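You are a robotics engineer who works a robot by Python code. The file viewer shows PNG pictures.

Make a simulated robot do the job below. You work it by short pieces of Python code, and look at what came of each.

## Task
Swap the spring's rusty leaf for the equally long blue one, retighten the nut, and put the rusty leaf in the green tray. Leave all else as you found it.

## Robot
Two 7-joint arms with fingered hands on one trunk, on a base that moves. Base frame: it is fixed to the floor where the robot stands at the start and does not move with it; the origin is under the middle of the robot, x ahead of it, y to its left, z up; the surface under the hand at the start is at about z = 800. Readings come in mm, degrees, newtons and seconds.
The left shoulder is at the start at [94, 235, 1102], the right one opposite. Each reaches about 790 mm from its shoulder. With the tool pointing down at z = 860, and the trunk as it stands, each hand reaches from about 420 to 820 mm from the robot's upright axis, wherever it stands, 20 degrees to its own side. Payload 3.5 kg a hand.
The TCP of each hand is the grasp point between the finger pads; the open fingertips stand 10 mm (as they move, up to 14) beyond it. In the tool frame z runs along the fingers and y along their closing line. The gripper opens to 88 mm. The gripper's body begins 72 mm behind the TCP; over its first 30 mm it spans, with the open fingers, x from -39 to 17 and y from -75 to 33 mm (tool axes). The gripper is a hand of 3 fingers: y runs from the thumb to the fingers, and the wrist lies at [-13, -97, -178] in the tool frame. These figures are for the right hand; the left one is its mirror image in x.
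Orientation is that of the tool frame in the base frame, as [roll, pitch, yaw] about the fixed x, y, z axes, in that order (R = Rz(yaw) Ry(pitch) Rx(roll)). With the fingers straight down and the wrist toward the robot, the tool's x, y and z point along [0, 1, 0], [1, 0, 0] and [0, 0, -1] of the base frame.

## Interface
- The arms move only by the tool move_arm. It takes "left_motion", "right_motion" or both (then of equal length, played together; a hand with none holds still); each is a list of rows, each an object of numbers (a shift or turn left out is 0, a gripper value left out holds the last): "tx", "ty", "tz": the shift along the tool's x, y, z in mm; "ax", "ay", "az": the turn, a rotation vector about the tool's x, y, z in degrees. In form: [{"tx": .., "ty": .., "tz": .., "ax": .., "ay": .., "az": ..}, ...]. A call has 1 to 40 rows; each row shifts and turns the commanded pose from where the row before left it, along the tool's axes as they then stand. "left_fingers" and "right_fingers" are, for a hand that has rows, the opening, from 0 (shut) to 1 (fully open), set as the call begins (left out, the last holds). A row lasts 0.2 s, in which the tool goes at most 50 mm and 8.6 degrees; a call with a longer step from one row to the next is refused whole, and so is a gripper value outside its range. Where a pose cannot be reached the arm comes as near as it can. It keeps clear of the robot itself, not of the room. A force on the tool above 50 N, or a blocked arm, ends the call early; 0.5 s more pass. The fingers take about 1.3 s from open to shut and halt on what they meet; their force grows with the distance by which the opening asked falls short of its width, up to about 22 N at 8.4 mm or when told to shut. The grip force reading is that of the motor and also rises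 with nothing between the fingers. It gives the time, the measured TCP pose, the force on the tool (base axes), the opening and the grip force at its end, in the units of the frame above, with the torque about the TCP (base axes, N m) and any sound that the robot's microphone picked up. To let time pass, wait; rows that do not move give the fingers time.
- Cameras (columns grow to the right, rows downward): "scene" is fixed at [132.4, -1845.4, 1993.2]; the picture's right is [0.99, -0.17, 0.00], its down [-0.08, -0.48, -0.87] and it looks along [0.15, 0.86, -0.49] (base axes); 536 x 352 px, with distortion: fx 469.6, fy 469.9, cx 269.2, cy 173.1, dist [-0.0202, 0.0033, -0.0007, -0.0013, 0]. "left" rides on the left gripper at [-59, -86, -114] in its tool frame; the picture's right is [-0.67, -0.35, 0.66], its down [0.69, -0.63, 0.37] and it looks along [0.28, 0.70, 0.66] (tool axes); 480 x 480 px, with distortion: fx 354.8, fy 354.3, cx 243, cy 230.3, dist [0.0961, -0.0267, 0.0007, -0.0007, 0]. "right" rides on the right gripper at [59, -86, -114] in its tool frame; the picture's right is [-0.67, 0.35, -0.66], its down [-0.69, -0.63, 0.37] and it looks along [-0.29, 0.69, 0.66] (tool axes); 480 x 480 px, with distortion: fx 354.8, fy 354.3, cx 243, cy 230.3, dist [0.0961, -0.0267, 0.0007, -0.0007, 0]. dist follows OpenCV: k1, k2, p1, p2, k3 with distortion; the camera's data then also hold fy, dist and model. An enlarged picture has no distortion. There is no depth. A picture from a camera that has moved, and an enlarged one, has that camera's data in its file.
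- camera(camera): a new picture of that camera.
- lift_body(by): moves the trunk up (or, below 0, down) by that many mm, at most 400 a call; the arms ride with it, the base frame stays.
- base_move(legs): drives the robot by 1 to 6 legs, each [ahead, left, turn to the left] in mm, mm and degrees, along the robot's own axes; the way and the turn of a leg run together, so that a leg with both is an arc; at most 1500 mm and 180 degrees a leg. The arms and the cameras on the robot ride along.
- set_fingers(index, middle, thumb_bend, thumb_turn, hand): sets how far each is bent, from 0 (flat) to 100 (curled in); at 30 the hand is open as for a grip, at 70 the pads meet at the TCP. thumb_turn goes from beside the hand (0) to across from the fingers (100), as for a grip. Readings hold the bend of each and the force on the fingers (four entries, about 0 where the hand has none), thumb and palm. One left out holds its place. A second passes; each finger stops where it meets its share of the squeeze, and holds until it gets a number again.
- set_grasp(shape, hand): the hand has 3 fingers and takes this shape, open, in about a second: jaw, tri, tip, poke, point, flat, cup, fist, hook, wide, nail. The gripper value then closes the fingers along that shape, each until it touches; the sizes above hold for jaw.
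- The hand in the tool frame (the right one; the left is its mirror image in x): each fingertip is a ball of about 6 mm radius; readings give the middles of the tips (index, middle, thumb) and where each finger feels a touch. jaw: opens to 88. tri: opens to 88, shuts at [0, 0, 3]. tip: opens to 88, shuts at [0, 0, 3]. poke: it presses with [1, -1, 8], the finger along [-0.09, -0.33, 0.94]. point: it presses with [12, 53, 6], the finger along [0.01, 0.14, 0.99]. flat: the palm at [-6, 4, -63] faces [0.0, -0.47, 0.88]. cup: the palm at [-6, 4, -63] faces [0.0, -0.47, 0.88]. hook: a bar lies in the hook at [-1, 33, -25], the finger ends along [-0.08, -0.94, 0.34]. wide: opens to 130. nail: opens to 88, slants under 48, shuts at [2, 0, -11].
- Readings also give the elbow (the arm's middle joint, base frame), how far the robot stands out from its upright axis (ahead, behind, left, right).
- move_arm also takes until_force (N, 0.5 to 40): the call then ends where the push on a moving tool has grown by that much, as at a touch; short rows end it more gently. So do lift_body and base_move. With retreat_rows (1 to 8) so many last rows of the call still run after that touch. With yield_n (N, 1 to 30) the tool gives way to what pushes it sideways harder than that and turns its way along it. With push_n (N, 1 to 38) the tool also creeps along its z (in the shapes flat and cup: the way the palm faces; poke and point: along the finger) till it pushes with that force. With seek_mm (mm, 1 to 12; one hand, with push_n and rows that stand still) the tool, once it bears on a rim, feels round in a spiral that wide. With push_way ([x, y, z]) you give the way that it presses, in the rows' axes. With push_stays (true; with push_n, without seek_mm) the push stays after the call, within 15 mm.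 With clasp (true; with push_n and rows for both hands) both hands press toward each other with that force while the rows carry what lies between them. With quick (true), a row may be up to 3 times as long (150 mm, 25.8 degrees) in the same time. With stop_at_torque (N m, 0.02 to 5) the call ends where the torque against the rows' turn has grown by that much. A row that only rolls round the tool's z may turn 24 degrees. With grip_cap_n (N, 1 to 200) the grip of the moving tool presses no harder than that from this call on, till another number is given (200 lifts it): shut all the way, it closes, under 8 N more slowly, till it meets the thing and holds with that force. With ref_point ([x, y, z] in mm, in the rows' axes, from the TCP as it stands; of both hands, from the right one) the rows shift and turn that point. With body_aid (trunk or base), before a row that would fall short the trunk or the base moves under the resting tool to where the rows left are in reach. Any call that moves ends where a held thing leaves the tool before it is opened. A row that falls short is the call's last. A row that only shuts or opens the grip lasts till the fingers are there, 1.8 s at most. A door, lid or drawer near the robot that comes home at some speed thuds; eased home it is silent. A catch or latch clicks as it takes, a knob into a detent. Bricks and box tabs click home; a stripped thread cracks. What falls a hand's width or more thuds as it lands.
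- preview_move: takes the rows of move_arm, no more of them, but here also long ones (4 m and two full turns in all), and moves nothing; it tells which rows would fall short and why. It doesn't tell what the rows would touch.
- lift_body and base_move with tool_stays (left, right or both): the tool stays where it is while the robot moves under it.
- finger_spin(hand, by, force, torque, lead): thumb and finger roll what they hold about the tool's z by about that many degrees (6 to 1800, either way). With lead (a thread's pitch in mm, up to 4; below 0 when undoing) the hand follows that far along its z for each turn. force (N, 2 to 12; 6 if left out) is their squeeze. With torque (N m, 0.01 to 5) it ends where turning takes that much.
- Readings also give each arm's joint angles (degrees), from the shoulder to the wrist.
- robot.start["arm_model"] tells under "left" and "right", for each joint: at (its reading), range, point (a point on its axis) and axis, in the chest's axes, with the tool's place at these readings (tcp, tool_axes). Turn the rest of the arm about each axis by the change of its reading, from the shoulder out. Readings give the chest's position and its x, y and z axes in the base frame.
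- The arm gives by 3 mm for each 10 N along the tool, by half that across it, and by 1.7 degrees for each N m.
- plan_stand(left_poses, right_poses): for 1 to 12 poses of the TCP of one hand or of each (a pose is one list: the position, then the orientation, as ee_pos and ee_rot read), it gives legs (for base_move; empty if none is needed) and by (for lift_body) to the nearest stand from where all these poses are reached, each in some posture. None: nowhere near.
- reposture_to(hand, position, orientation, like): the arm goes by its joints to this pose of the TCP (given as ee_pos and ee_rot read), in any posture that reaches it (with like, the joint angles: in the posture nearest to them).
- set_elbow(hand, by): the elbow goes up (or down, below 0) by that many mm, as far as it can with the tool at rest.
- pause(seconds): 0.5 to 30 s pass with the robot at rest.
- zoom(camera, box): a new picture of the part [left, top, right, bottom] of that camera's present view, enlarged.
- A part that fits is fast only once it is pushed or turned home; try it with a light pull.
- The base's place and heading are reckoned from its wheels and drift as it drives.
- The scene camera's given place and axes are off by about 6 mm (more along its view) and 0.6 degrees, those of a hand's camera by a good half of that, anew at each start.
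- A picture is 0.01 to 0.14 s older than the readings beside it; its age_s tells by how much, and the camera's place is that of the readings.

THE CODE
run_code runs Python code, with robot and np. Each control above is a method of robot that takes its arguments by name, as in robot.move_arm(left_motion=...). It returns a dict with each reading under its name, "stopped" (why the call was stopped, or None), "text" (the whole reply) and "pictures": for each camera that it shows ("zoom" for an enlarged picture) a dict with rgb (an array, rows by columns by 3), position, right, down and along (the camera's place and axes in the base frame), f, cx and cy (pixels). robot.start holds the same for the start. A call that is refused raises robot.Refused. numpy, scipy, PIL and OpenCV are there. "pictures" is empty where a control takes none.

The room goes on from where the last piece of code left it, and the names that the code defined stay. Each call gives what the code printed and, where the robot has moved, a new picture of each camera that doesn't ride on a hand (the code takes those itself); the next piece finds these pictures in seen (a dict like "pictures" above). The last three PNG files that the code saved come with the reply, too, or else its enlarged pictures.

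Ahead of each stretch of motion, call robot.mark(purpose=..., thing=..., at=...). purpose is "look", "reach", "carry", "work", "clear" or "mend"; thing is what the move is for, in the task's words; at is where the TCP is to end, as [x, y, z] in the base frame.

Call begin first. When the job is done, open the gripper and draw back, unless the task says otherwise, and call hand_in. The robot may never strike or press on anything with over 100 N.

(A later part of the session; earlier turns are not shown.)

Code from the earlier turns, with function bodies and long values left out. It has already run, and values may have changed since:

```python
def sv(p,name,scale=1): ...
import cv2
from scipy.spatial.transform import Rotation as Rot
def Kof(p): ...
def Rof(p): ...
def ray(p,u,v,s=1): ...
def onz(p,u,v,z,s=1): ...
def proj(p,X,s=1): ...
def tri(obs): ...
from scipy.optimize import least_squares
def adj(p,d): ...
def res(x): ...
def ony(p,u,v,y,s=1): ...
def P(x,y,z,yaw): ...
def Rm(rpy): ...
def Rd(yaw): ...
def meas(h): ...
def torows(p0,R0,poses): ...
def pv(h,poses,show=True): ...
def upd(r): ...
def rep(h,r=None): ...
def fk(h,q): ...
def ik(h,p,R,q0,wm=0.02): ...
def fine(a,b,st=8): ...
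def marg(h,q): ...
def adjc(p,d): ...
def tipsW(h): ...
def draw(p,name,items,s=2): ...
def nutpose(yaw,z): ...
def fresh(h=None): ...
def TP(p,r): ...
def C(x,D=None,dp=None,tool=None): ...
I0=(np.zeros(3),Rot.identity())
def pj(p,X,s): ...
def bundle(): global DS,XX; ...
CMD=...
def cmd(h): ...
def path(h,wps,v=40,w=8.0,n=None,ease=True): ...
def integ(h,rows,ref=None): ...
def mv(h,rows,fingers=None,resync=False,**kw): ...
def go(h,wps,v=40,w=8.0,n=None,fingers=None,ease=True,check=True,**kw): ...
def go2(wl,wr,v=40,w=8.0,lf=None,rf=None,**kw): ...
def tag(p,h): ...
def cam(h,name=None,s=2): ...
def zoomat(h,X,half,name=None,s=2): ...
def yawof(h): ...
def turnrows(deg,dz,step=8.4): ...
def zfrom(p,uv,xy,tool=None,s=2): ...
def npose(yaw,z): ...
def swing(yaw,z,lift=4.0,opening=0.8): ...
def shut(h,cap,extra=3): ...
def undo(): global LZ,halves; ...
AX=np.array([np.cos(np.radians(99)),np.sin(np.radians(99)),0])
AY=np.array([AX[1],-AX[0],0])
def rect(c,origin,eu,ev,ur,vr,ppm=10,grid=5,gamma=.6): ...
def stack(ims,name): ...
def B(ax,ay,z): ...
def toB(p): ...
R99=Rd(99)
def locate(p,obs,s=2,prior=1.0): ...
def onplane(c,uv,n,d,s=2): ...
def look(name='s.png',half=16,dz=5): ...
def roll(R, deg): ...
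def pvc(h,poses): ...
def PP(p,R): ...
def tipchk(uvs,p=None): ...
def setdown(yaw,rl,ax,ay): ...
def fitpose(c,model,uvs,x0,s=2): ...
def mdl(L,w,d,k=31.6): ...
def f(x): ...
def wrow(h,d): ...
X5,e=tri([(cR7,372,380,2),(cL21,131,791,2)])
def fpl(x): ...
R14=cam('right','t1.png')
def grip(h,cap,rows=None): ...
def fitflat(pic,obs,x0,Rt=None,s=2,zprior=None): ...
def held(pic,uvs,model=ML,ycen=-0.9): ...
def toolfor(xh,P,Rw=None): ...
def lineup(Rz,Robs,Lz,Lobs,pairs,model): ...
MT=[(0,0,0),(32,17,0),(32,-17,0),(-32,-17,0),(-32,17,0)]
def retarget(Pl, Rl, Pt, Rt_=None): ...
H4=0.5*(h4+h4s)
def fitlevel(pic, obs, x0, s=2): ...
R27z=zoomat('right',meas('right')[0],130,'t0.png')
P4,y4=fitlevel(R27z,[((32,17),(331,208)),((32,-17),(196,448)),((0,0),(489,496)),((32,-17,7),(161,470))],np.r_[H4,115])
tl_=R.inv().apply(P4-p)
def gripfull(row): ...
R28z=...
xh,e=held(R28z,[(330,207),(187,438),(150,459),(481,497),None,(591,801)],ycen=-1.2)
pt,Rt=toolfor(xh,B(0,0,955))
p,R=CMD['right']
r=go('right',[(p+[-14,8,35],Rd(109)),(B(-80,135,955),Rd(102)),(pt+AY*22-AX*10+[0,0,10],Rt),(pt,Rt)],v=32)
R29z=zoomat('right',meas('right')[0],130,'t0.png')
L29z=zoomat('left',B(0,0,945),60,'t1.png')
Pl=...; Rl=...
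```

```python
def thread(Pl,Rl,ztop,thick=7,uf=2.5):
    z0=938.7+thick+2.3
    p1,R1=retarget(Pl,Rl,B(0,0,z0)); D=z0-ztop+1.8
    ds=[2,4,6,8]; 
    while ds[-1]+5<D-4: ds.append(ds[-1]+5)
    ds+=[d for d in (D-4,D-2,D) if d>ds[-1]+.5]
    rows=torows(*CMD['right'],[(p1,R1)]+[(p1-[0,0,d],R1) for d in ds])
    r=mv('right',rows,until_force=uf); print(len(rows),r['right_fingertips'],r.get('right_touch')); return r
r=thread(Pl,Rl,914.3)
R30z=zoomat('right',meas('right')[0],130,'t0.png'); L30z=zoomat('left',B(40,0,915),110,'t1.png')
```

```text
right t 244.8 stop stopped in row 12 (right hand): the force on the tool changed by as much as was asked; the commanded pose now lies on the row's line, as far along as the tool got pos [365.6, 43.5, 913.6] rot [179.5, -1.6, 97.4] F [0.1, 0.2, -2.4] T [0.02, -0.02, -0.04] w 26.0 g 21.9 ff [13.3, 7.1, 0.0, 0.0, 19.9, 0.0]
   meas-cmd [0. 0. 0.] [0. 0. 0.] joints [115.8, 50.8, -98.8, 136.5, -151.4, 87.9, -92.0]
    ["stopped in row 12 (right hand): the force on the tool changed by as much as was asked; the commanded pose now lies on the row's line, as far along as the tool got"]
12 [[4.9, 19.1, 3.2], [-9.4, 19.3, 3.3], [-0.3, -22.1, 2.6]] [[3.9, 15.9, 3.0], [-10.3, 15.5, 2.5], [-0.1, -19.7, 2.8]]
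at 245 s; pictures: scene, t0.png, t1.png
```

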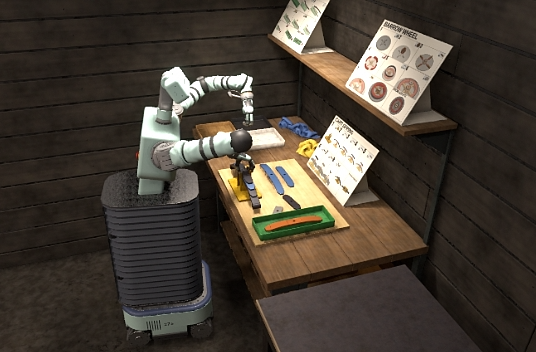

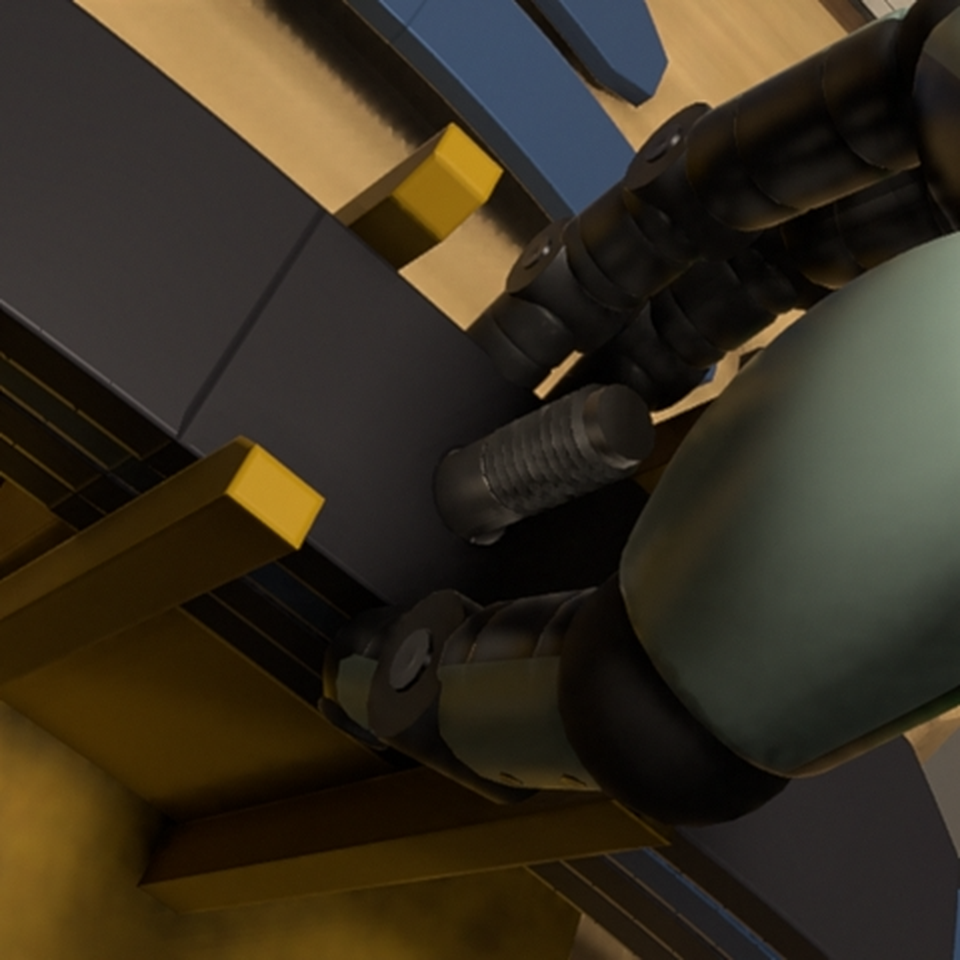

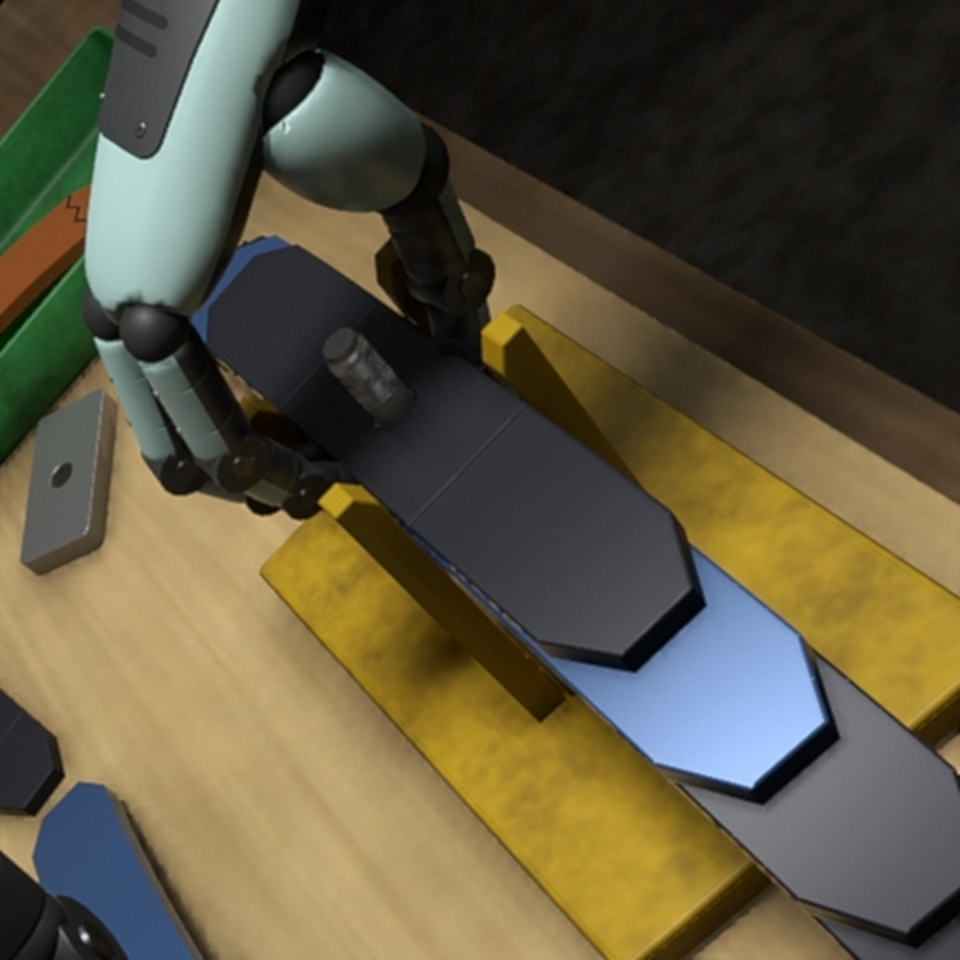

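```python
robot.mark(purpose='clear',thing='lower short leaf',at=B(0,0,960).tolist())
r=mv('right',[dict(tz=0.5),{}],fingers=0.58)
cc=C(R14); H5=onz(cc,135,637,821.5,2); a=onz(cc,272,540,821.5,2); b=onz(cc,312,678,821.5,2); d=0.5*(a+b)-H5; yaw5=np.degrees(np.arctan2(-d[1],-d[0])); d2=a-b; print(toB(H5),toB(X5),yaw5,np.degrees(np.arctan2(d2[1],d2[0]))+90)
H5=0.5*(H5+X5); H5[2]=821.5; yaw5=112
R5_=Rd(yaw5)*Rot.from_euler('x',-0.7,degrees=True)
p,R=CMD['right']
robot.mark(purpose='reach',thing='top leaf',at=H5.tolist())
r=go('right',[(p+[0,0,20],R),(p+[2,-1,42],R99),(B(-25,35,965),Rd(101)),(B(-135,140,905),Rd(109)),(H5+[0,0,30],R5_)],v=34)
R31z=zoomat('right',H5,130,'t0.png'); print(r['right_fingertips']); L31z=zoomat('left',B(40,0,905),130,'t1.png')
```

```text
right t 246.3 stop None pos [365.5, 43.4, 913.2] rot [179.6, -1.6, 97.4] F [0.2, -0.1, -0.3] T [0.0, -0.02, 0.01] w 51.4 g 0.0 ff [0.1, 0.1, 0.0, 0.0, 0.1, 0.0]
   meas-cmd [-0.1 -0.1  0.1] [-0.   0.1  0. ] joints [115.8, 50.8, -98.8, 136.5, -151.5, 87.9, -92.0]
[-172.4  171.7  821.5] [-172.3  171.7  822.4] 109.21031879935852 109.67000196694248
right t 249.8 stop None pos [559.6, -100.3, 851.5] rot [179.0, 0.0, 111.9] F [-0.1, 0.2, 0.1] T [-0.01, 0.01, -0.03] w 51.4 g 0.0 ff [0.0, 0.1, 0.0, 0.0, 0.0, 0.0]
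   meas-cmd [ 0.2 -1.2  0. ] [ 0.1 -0.3 -0.1] joints [97.3, 65.1, -99.0, 97.6, -124.6, 40.4, -141.1]
[[4.5, 32.1, 3.2], [-10.2, 32.2, 2.9], [0.7, -32.3, 3.1]]
at 250 s; pictures: scene, t0.png, t1.png
```

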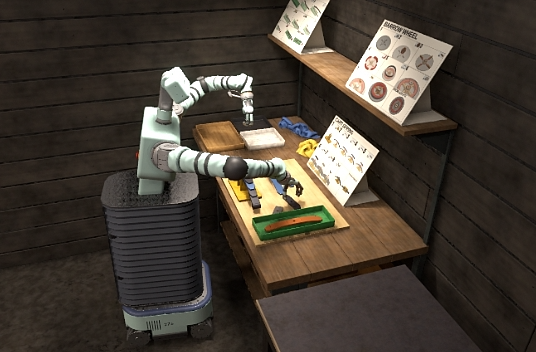

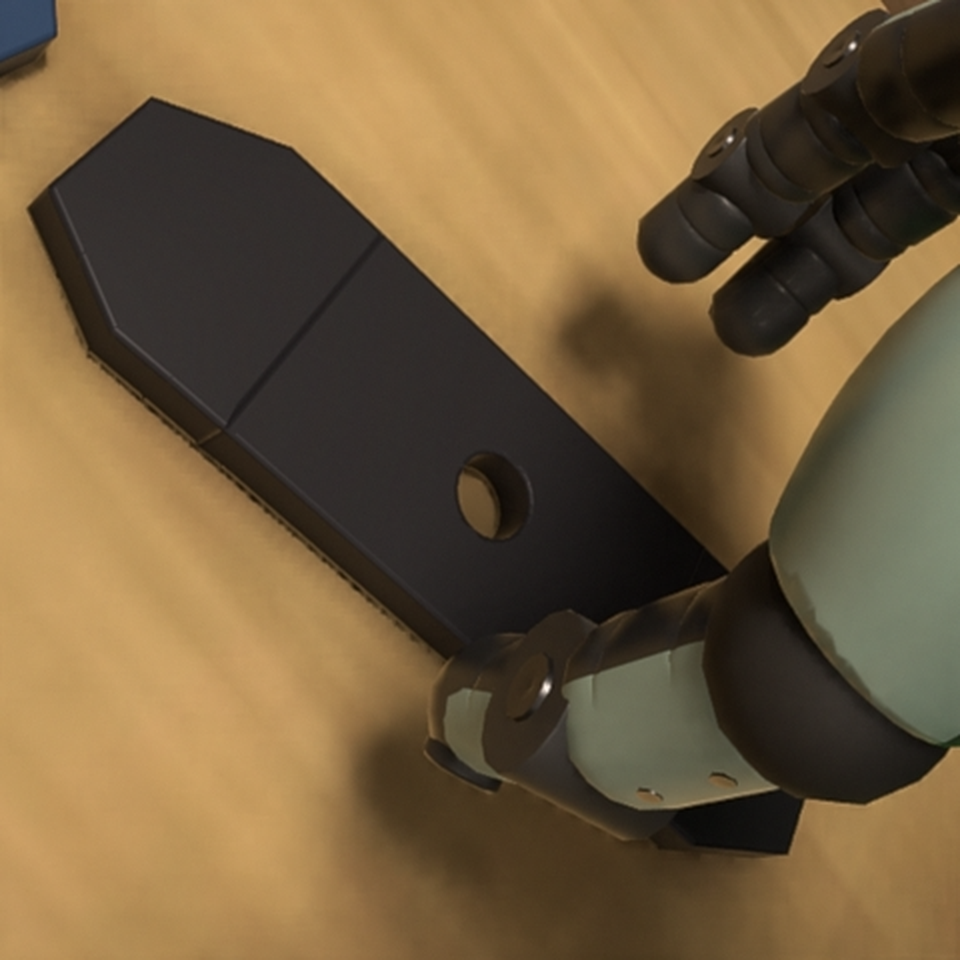

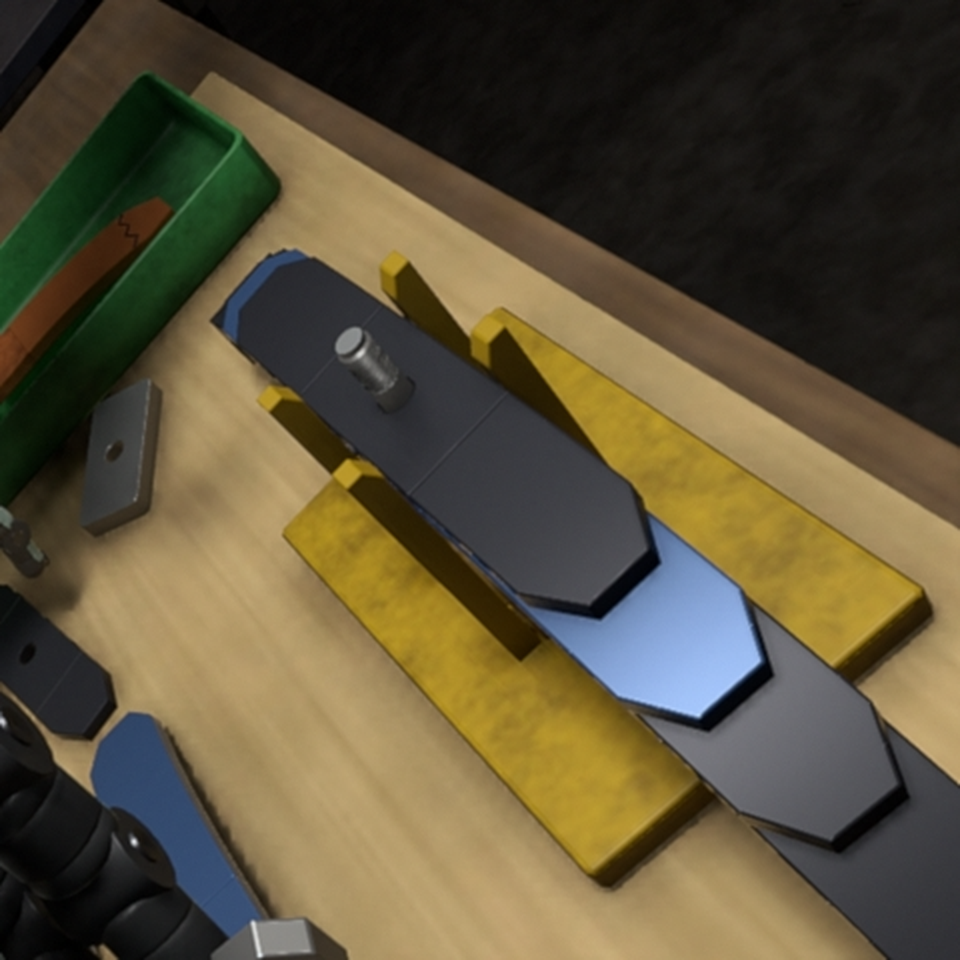

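```python
p,R=CMD['right']; c=C(R31z,tool=(p,R))
def f(x):
    L,w,dr=x[4:]; Rw=Rd(x[3])
    obs=[((32,17,0),(381,236)),((32,-17,0),(226,428)),((0,0,0),(495,496)),((-32,17,0),(702,546)),((32,-17,7),(198,443)),((L,w,dr),(152,97)),((L,-w,dr),(52,186)),((-L,-w,dr),(788,853))]
    return np.concatenate([pj(c,x[:3]+Rw.apply(m),2)-uv for m,uv in obs])
so=least_squares(f,np.r_[H5,110,64,10,0]); x=so.x; print(toB(x[:3]),x[3:],so.fun,R.inv().apply(x[:3]-p))
P5=x[:3]; Rq=Rd(x[3])*Rot.from_euler('x',-0.7,degrees=True)
if x[6]>0.5:
    pt=P5-Rq.apply([0.0,-0.8,-1.5])
    r=go('right',[(pt+[0,0,8],Rq)],v=8)
    r=go('right',[(pt+[0,0,3],Rq),(pt,Rq)],v=2,ease=False,until_force=3)
    print(r['right_fingertips'],r.get('right_touch'))
    R32z=zoomat('right',meas('right')[0],130,'t0.png')
```

```text
[-173.   172.9  821.9] [110.2  63.9   8.9   0.8] [ 0.4  1.  -0.3 -1.1 -1.7 -0.8  1.5  2.9  0.9 -0.   0.8  0.2 -1.7  0.   0.5 -1.8] [-0.9  0.7 29.6]
right t 250.9 stop None pos [560.9, -98.5, 829.2] rot [179.2, -0.1, 110.3] F [0.7, -0.1, 0.1] T [-0.04, 0.01, -0.04] w 51.4 g 0.1 ff [0.0, 0.0, 0.1, 0.0, 0.1, 0.1]
   meas-cmd [-0.6  0.8  0.8] [ 0.1 -0.1  0.1] joints [94.5, 63.2, -98.8, 95.9, -128.8, 39.9, -137.0]
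right t 252.3 stop stopped in row 4 (right hand): the force on the tool changed by as much as was asked; the commanded pose now lies on the row's line, as far along as the tool got pos [561.1, -100.2, 825.6] rot [179.2, -0.1, 110.4] F [-0.2, -0.4, 1.7] T [0.02, 0.05, -0.04] w 52.1 g 0.1 ff [0.1, 0.0, 0.0, 0.0, 1.4, 0.1]
   meas-cmd [0. 0. 0.] [0. 0. 0.] joints [94.1, 62.9, -98.8, 95.5, -129.0, 39.6, -136.9]
    ["stopped in row 4 (right hand): the force on the tool changed by as much as was asked; the commanded pose now lies on the row's line, as far along as the tool got"]
[[4.5, 32.1, 3.2], [-10.2, 32.2, 2.9], [0.3, -32.2, 3.4]] [None, None, [2.3, -35.8, 10.1]]
at 252 s; pictures: scene, t0.png
```

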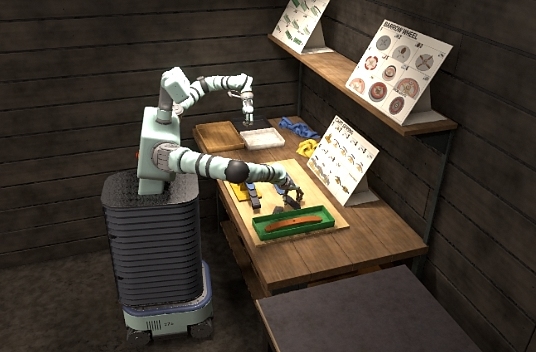

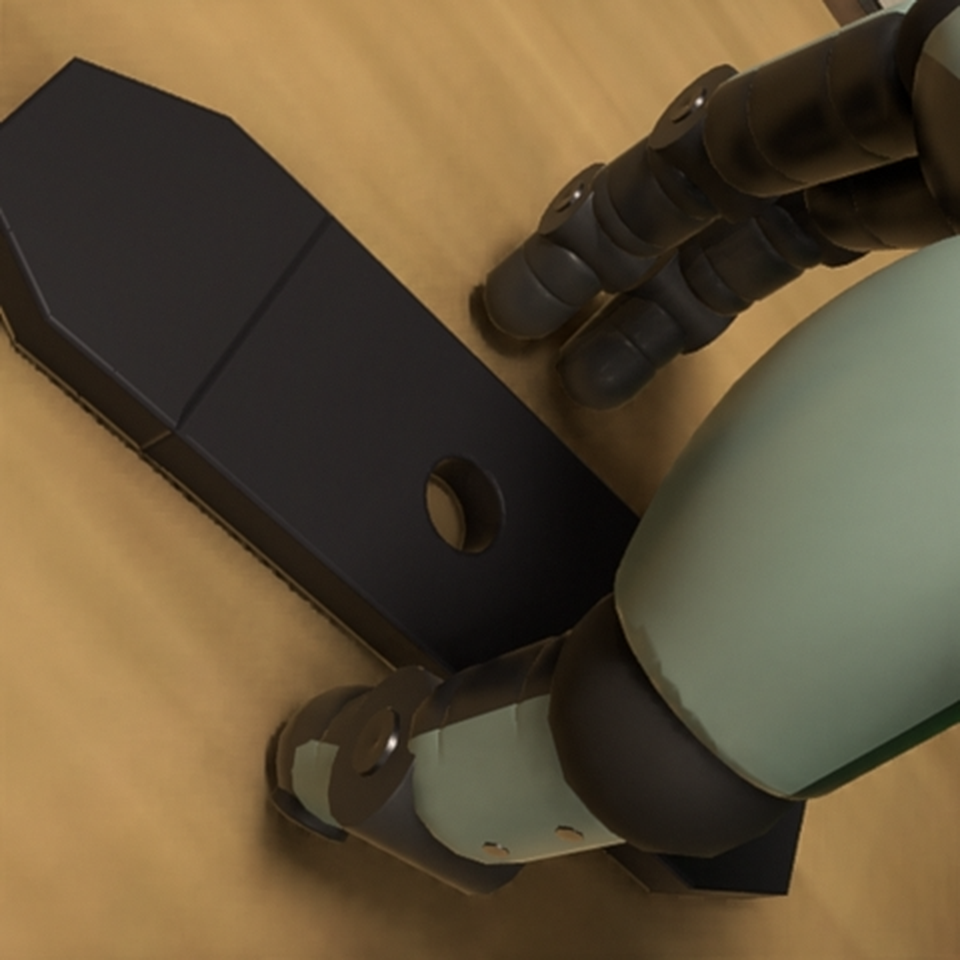

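```python
P5,y5=fitlevel(R32z,[((32,17),(329,216)),((32,-17),(176,427)),((0,0),(465,504)),((32,-17,7),(141,449)),((64,8.9,1.2),(76,57)),((-64,-8.9,1.2),(788,894))],np.r_[H5,110])
```

```text
fit [-174.   172.   823.1] 109.9 in tool [-0.  -1.3  2.5] [ 1.1  1.4  0.2  0.  -0.6  0.1  1.1 -1.6 -1.9  0.1  0.2  0.2]
at 252 s; pictures: none, as the robot has not moved
```

```python
r=mv('right',[wrow('right',[0,0,t]) for t in (4,7,4)])
r=upd(robot.set_grasp(shape='nail',hand='right')); print(r['right_fingertips'],r['right_bend'],r['right_width'],r['right_ee_pos'],r['stopped'])
r=mv('right',[{}],fingers=0.5,grip_cap_n=8); print(r['right_fingertips'],r['right_bend'])
r=fresh('right'); print(r['right_fingertips'],r['right_bend'])
R33z=zoomat('right',meas('right')[0],130,'t0.png'); S=look(half=14)
```

```text
right t 253.3 stop None pos [560.6, -98.0, 839.0] rot [179.2, -0.1, 110.4] F [-0.5, 0.8, -1.0] T [0.01, 0.0, 0.0] w 51.2 g 0.2 ff [0.1, 0.1, 0.0, 0.0, 0.0, 0.0]
   meas-cmd [-0.5  2.2 -1.6] [0. 0. 0.] joints [95.8, 64.0, -98.7, 96.7, -127.4, 40.8, -138.1]
[[-0.2, 49.0, 1.7], [-7.8, -2.7, -38.6], [-0.6, -50.0, 0.8]] [31.0, 92.0, 30.0, 97.0] 86.8 [560.7, -98.0, 838.9] None
right t 255.9 stop None pos [560.7, -98.1, 838.9] rot [179.2, -0.1, 110.4] F [-0.8, 0.8, 0.4] T [0.0, -0.02, 0.0] w 44.1 g 0.0 ff [0.0, 0.0, 0.0, 0.0, 0.0, 0.1]
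   meas-cmd [-0.4  2.1 -1.7] [0. 0. 0.] joints [95.8, 63.9, -98.7, 96.7, -127.4, 40.8, -138.1]
[[0.2, 28.0, -10.9], [-8.4, -2.9, -39.3], [0.2, -28.3, -12.3]] [57.0, 93.0, 38.0, 100.0]
right t 256.5 stop None pos [560.7, -98.0, 838.9] rot [179.2, -0.1, 110.4] F [-0.4, -0.7, 0.2] T [0.0, -0.01, -0.03] w 44.3 g 0.0 ff [0.1, 0.0, 0.1, 0.1, 0.0, 0.0]
[[0.2, 28.0, -10.9], [-8.4, -2.9, -39.3], [0.3, -28.9, -11.6]] [57.0, 93.0, 38.0, 100.0]
at 256 s; pictures: scene, t0.png, s.png
```

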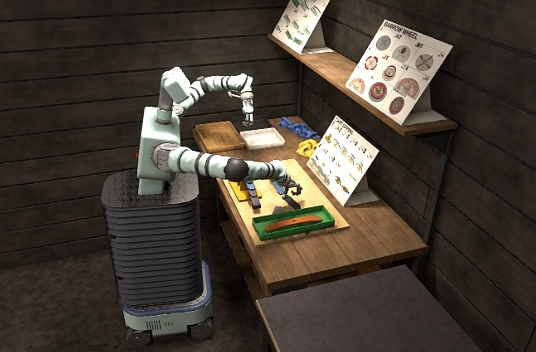

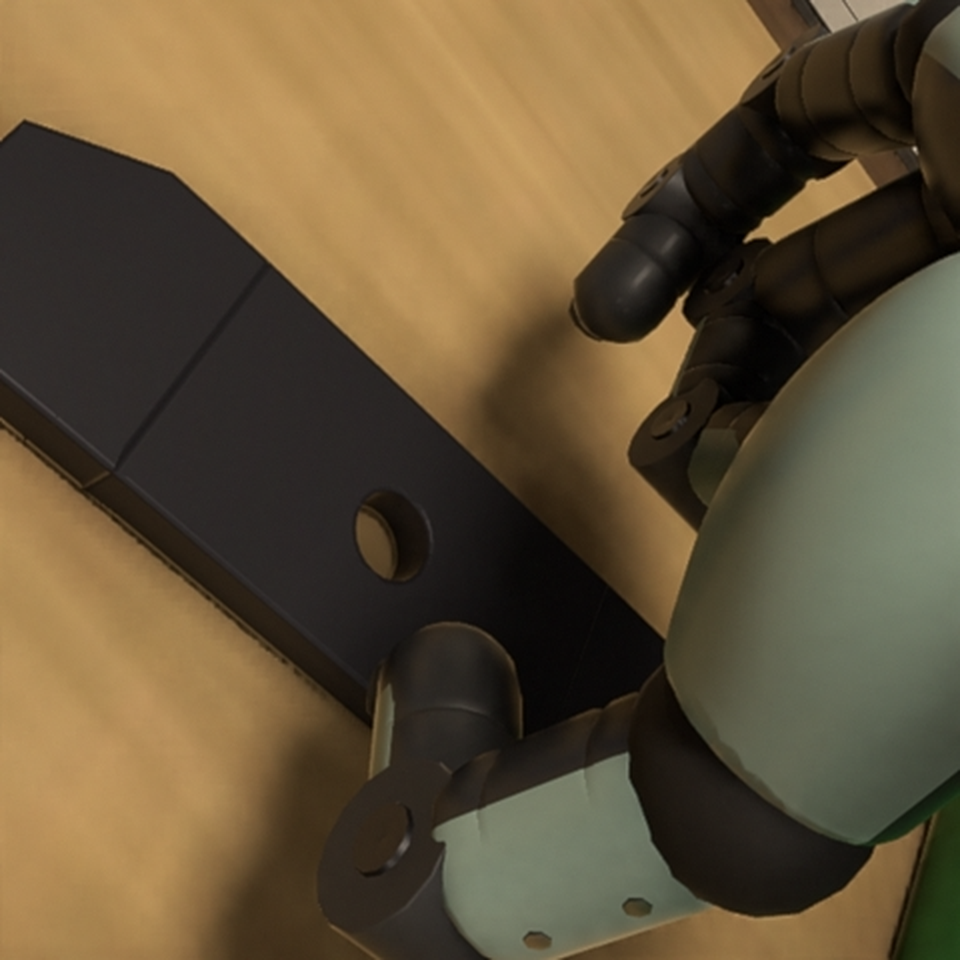

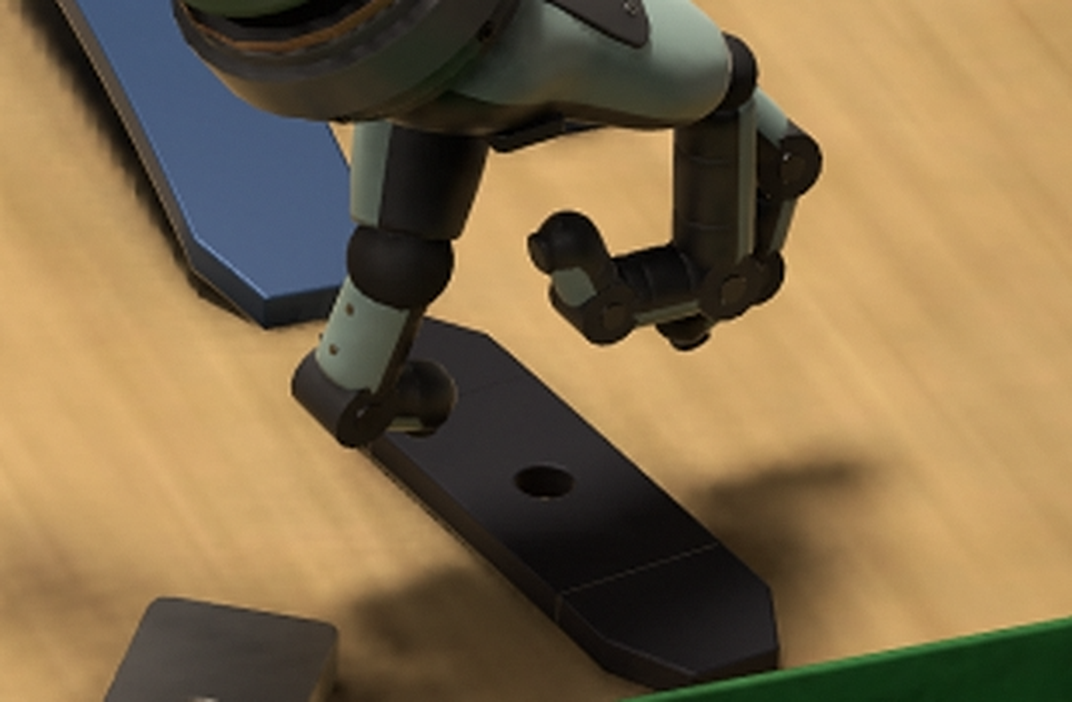

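```python
Rq=Rd(110); p,R=CMD['right']
P5,y5=fitlevel(R33z,[((32,17),(267,263)),((32,-17),(115,470)),((0,0),(393,535)),((32,-17,7),(83,490)),((64,8.9,1.2),(25,121)),((-32,17),(610,588))],np.r_[H5,110])
Rq=Rd(y5); pt=P5-Rq.apply([0.3,-0.3,-14.5])
rows=torows(p,R,[(pt+[0,0,d],Rq) for d in (26,20,14,9,6,4,2,0,-1.5)])
r=mv('right',rows,until_force=3); print(r['right_fingertips'],r.get('right_touch'))
R34z=zoomat('right',meas('right')[0]+[0,0,10],130,'t0.png'); S=look(half=14,dz=15)
```

```text
fit [-174.5  172.2  824. ] 110.0 in tool [-0.6 -1.4 16.5] [ 1.4  2.7 -0.4 -0.   1.   1.4  1.6 -2.4 -2.6 -0.8 -1.1 -0.5]
right t 258.9 stop stopped in row 9 (right hand): the force on the tool changed by as much as was asked; the commanded pose now lies on the row's line, as far along as the tool got pos [560.7, -100.1, 810.5] rot [179.7, -0.3, 109.9] F [-0.8, 0.9, -0.3] T [0.0, -0.02, 0.03] w 44.3 g 0.1 ff [0.1, 0.0, 0.0, 0.1, 0.0, 0.1]
   meas-cmd [0. 0. 0.] [0. 0. 0.] joints [92.4, 61.8, -98.6, 94.4, -130.3, 39.2, -135.6]
    ["stopped in row 9 (right hand): the force on the tool changed by as much as was asked; the commanded pose now lies on the row's line, as far along as the tool got"]
[[0.2, 28.0, -10.9], [-8.4, -2.9, -39.3], [0.1, -29.4, -12.1]] None
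at 259 s; pictures: scene, t0.png, s.png
```

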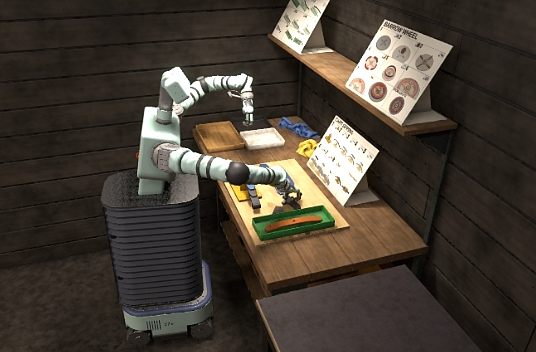

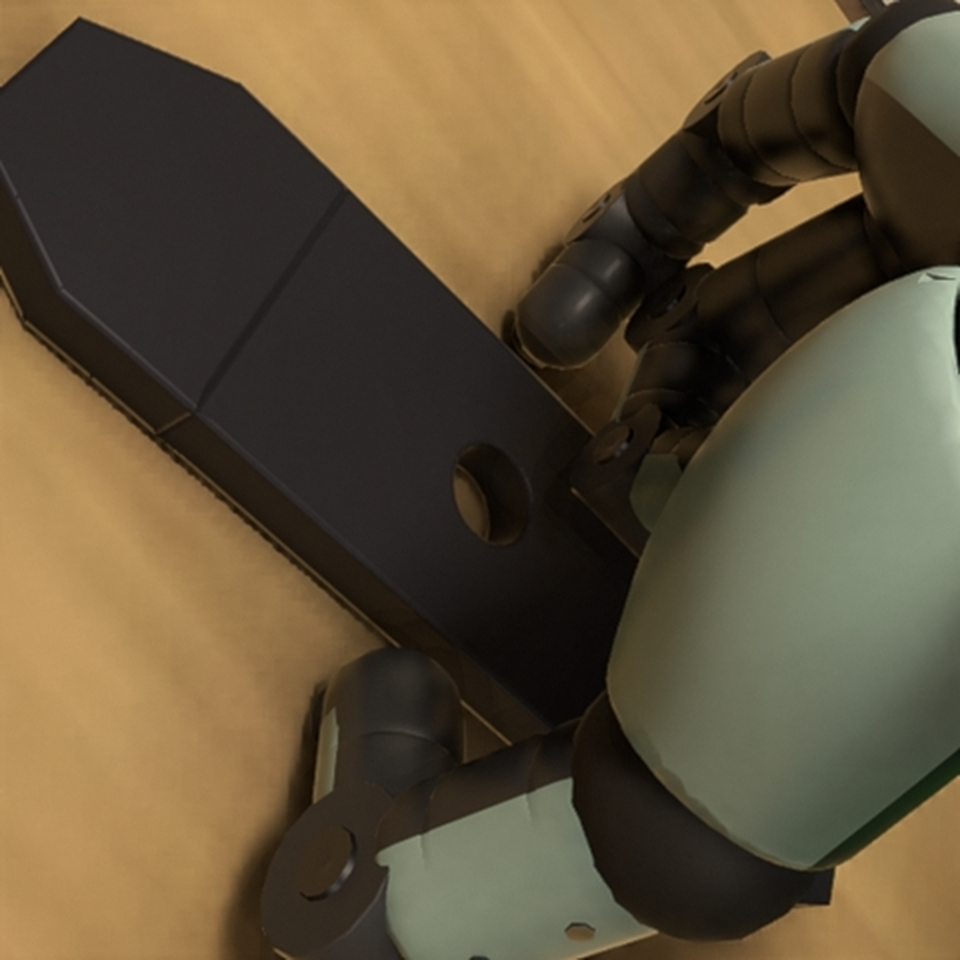

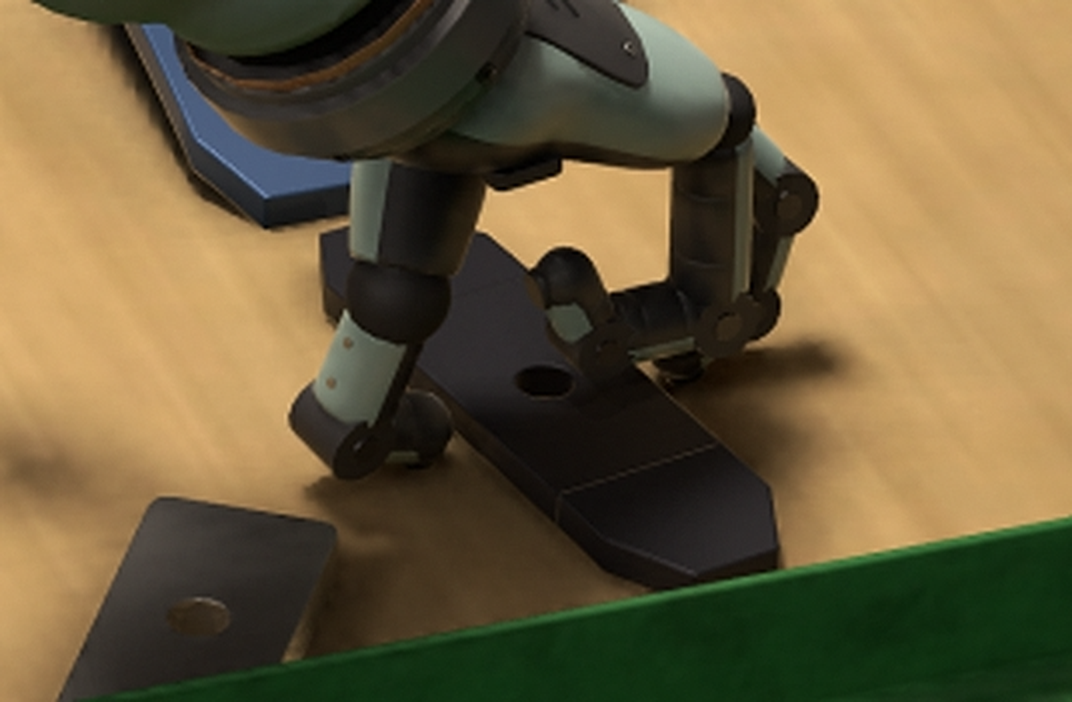

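```python
P5,y5=fitlevel(R34z,[((32,17),(346,190)),((32,-17),(194,411)),((0,0),(491,494)),((32,-17,7),(158,434)),((64,8.9,1.2),(80,18)),((-64,-8.9,1.2),(829,904))],np.r_[H5,110])
draw(R34z,'t0.png',[(C(R34z,tool=I0),np.array(r['right_fingertips']),6,'lime')])
```

```text
fit [-173.9  172.1  821.9] 109.9 in tool [ -0.2  -0.6 -11.4] [-0.2  1.9  1.9 -1.1  0.7  0.3 -0.8 -1.1 -1.7  0.3  0.   0.2]
at 259 s; pictures: t0.png
```

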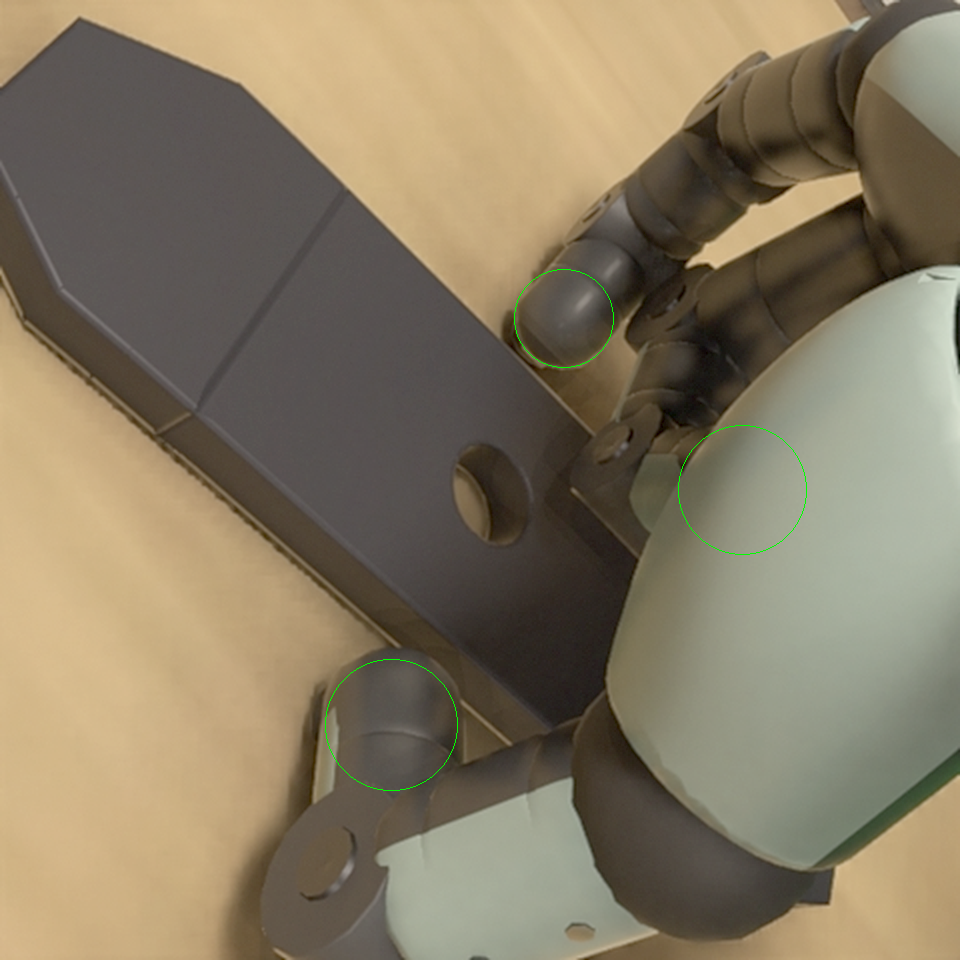

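```python
r=mv('right',[{}]*3,push_n=3,resync=True); print(r['right_fingertips'],r.get('right_touch'))
r=mv('right',[{}]*7,fingers=0.0,grip_cap_n=12,push_n=3,resync=True); print(r['right_fingertips'],r.get('right_touch'))
R35a=zoomat('right',meas('right')[0]+[0,0,10],130,'t0.png')
```

```text
right t 259.6 stop None pos [560.7, -100.5, 810.1] rot [179.8, -0.3, 109.9] F [0.0, -0.7, 3.7] T [-0.02, 0.09, -0.02] w 44.3 g 0.0 ff [0.3, 0.0, 0.1, 0.1, 3.3, 0.0]
   meas-cmd [0. 0. 0.] [0. 0. 0.] joints [92.3, 61.7, -98.7, 94.1, -130.1, 39.0, -135.8]
[[0.2, 28.0, -10.9], [-8.4, -2.9, -39.3], [0.1, -29.4, -12.1]] [[3.2, 25.7, -4.1], None, [-2.4, -24.8, -4.2]]
right t 261.5 stop None pos [560.6, -99.4, 809.0] rot [179.8, -0.3, 109.9] F [-0.9, -0.4, 4.6] T [-0.02, 0.06, 0.05] w 30.0 g 11.9 ff [13.5, 0.0, 0.0, 0.1, 15.6, 0.1]
   meas-cmd [0. 0. 0.] [0. 0. 0.] joints [92.2, 61.6, -98.6, 94.1, -130.2, 39.0, -135.6]
[[0.7, 20.3, -11.4], [-8.9, -2.9, -45.8], [0.3, -22.4, -12.1]] [[1.5, 17.2, -9.8], None, [0.0, -18.7, -11.0]]
at 262 s; pictures: scene, t0.png
```

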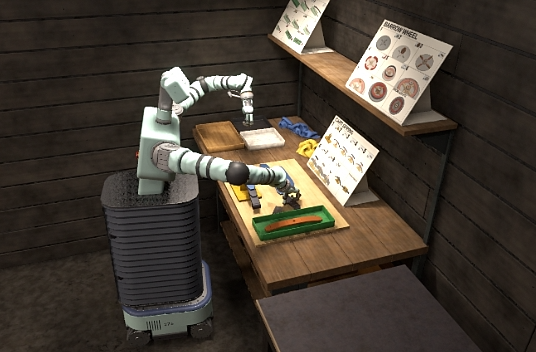

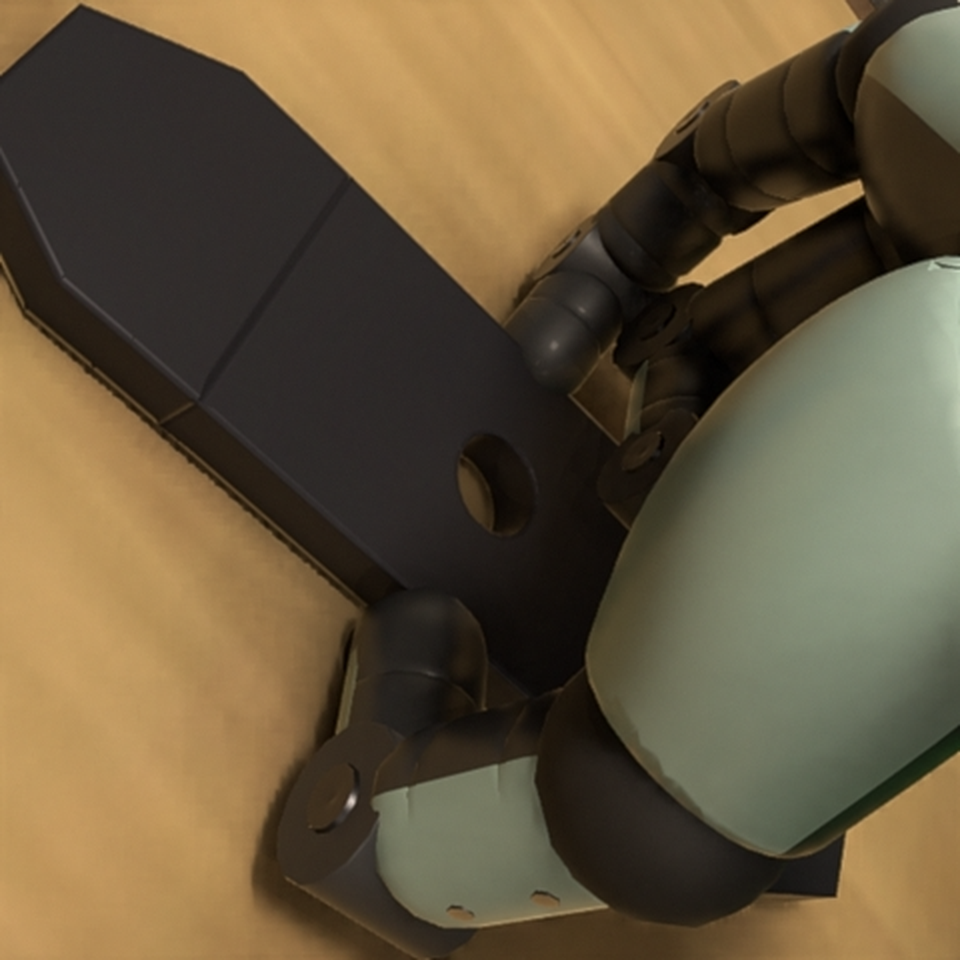

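```python
ML5=[(32,17,0),(32,-17,0),(32,-17,7),(0,0,0),(64,8.9,1.2),(-64,-8.9,1.2)]
print(held(R35a,[(351,178),(200,400),(162,423),(497,484),(83,5),(836,896)],ML5,ycen=-0.8))
robot.mark(purpose='carry',thing='top leaf',at=B(0,0,912).tolist())
r=mv('right',[dict(tz=-2),dict(tz=-4),dict(tz=-2),{},{},{}]); print(r['right_fingertips'],r.get('right_touch'),r.get('right_mean force'))
R35z=zoomat('right',meas('right')[0]+[0,0,10],130,'t0.png'); S=look(half=14,dz=15)
```

```text
(array([  0.2,  -0.5, -12.7,  -0.4,  -0.2,  -0.2]), array([ 0.7,  1.5,  0. , -0.1, -0.7, -0.4,  1. ,  0.4, -0.9, -0.7, -0.2, -0.2,  1.1]))
right t 262.8 stop None pos [560.6, -99.4, 816.7] rot [179.7, -0.3, 109.9] F [-0.5, 0.1, -2.1] T [-0.02, -0.02, -0.01] w 29.5 g 11.9 ff [11.6, 0.0, 0.1, 0.0, 10.4, 0.1]
   meas-cmd [ 0.   0.  -0.3] [ 0.  -0.1 -0. ] joints [93.0, 62.2, -98.6, 94.8, -129.6, 39.5, -136.2]
[[0.7, 20.3, -11.4], [-7.1, -2.5, -49.1], [1.4, -22.2, -11.0]] [[1.6, 17.3, -10.8], None, [1.2, -18.3, -10.4]] [-0.04, 0.67, -2.13]
at 263 s; pictures: scene, t0.png, s.png
```

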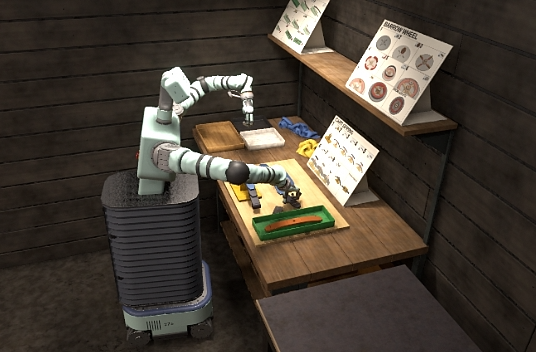

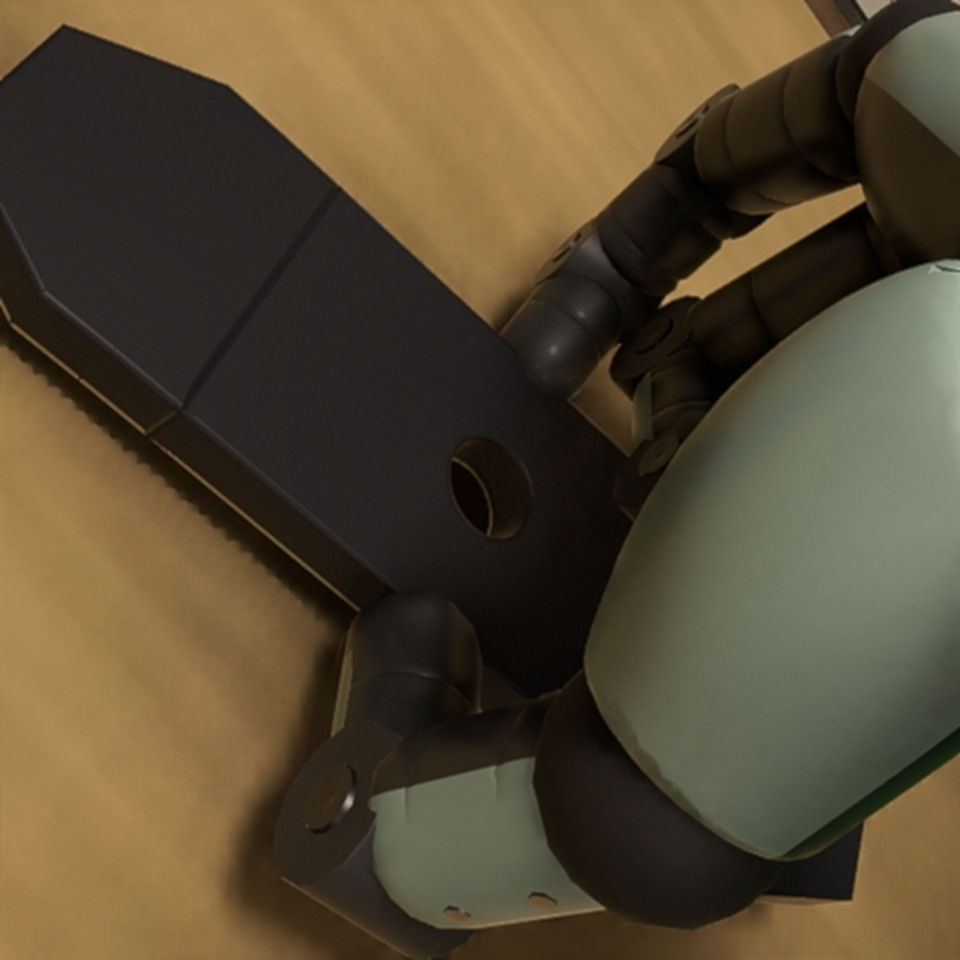

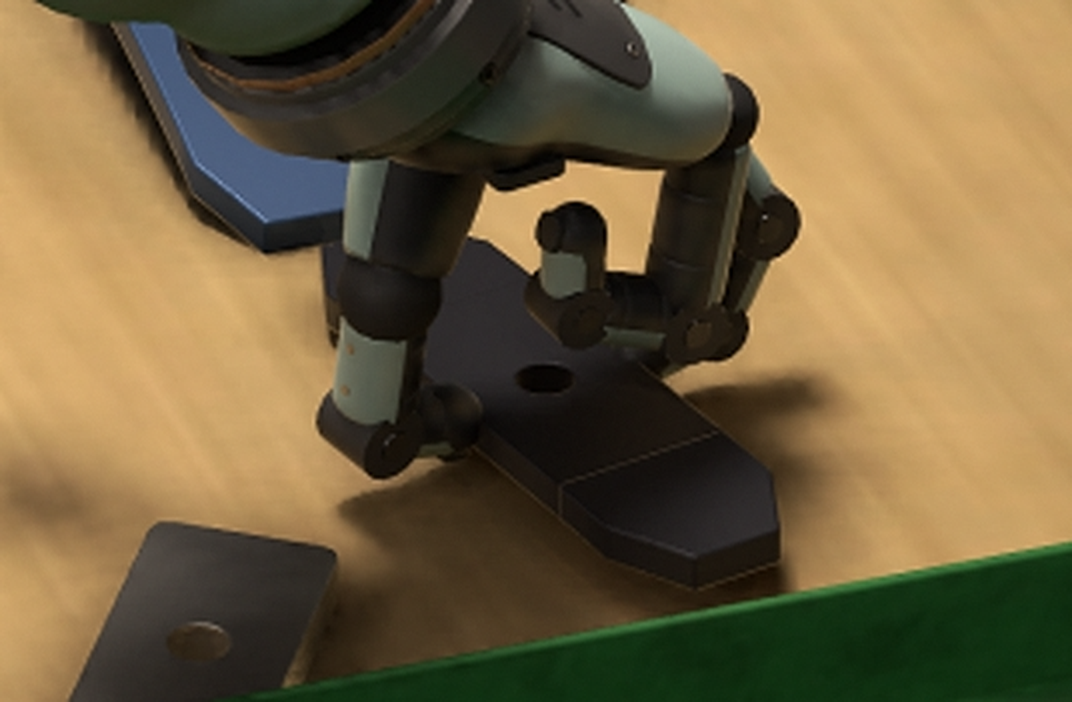

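```python
xh,e=held(R35z,[(338,185),(184,410),(147,434),(491,488),(64,25),(852,899)],ML5,ycen=-0.6); print(xh,e)
r=upd(robot.pause(seconds=1.0))
R36z=zoomat('right',meas('right')[0]+[0,0,10],130,'t0.png')
def track(a,b,uvs,s=2,win=14):
    A=cv2.cvtColor(a['rgb'],cv2.COLOR_RGB2GRAY); Bm=cv2.cvtColor(b['rgb'],cv2.COLOR_RGB2GRAY)
    p0=(np.array(uvs,np.float32)+.5)/s-.5
    p1,st,er=cv2.calcOpticalFlowPyrLK(A,Bm,p0.reshape(-1,1,2),None,winSize=(win*2+1,win*2+1))
    return (p1[:,0]+.5)*s-.5
print(track(R35z,R36z,[(338,185),(184,410),(147,434),(491,488),(64,25),(852,899)]), R35z['cx'],R36z['cx'],R35z['cy'],R36z['cy'])
```

```text
[  0.6  -0.7 -12.2  -1.5  -3.1  -0.1] [ 1.1  3.1 -1.7 -0.3  1.2 -0.7  0.7 -0.  -0.9 -1.2 -0.1 -0.7 -0.5]
[[414.3 255.4]
 [184.2 409.9]
 [223.1 496.9]
 [491.  487.9]
 [ 64.6  24.6]
 [851.  898.9]] 228.9 228.9 135.7 135.7
at 264 s; pictures: scene, t0.png
```

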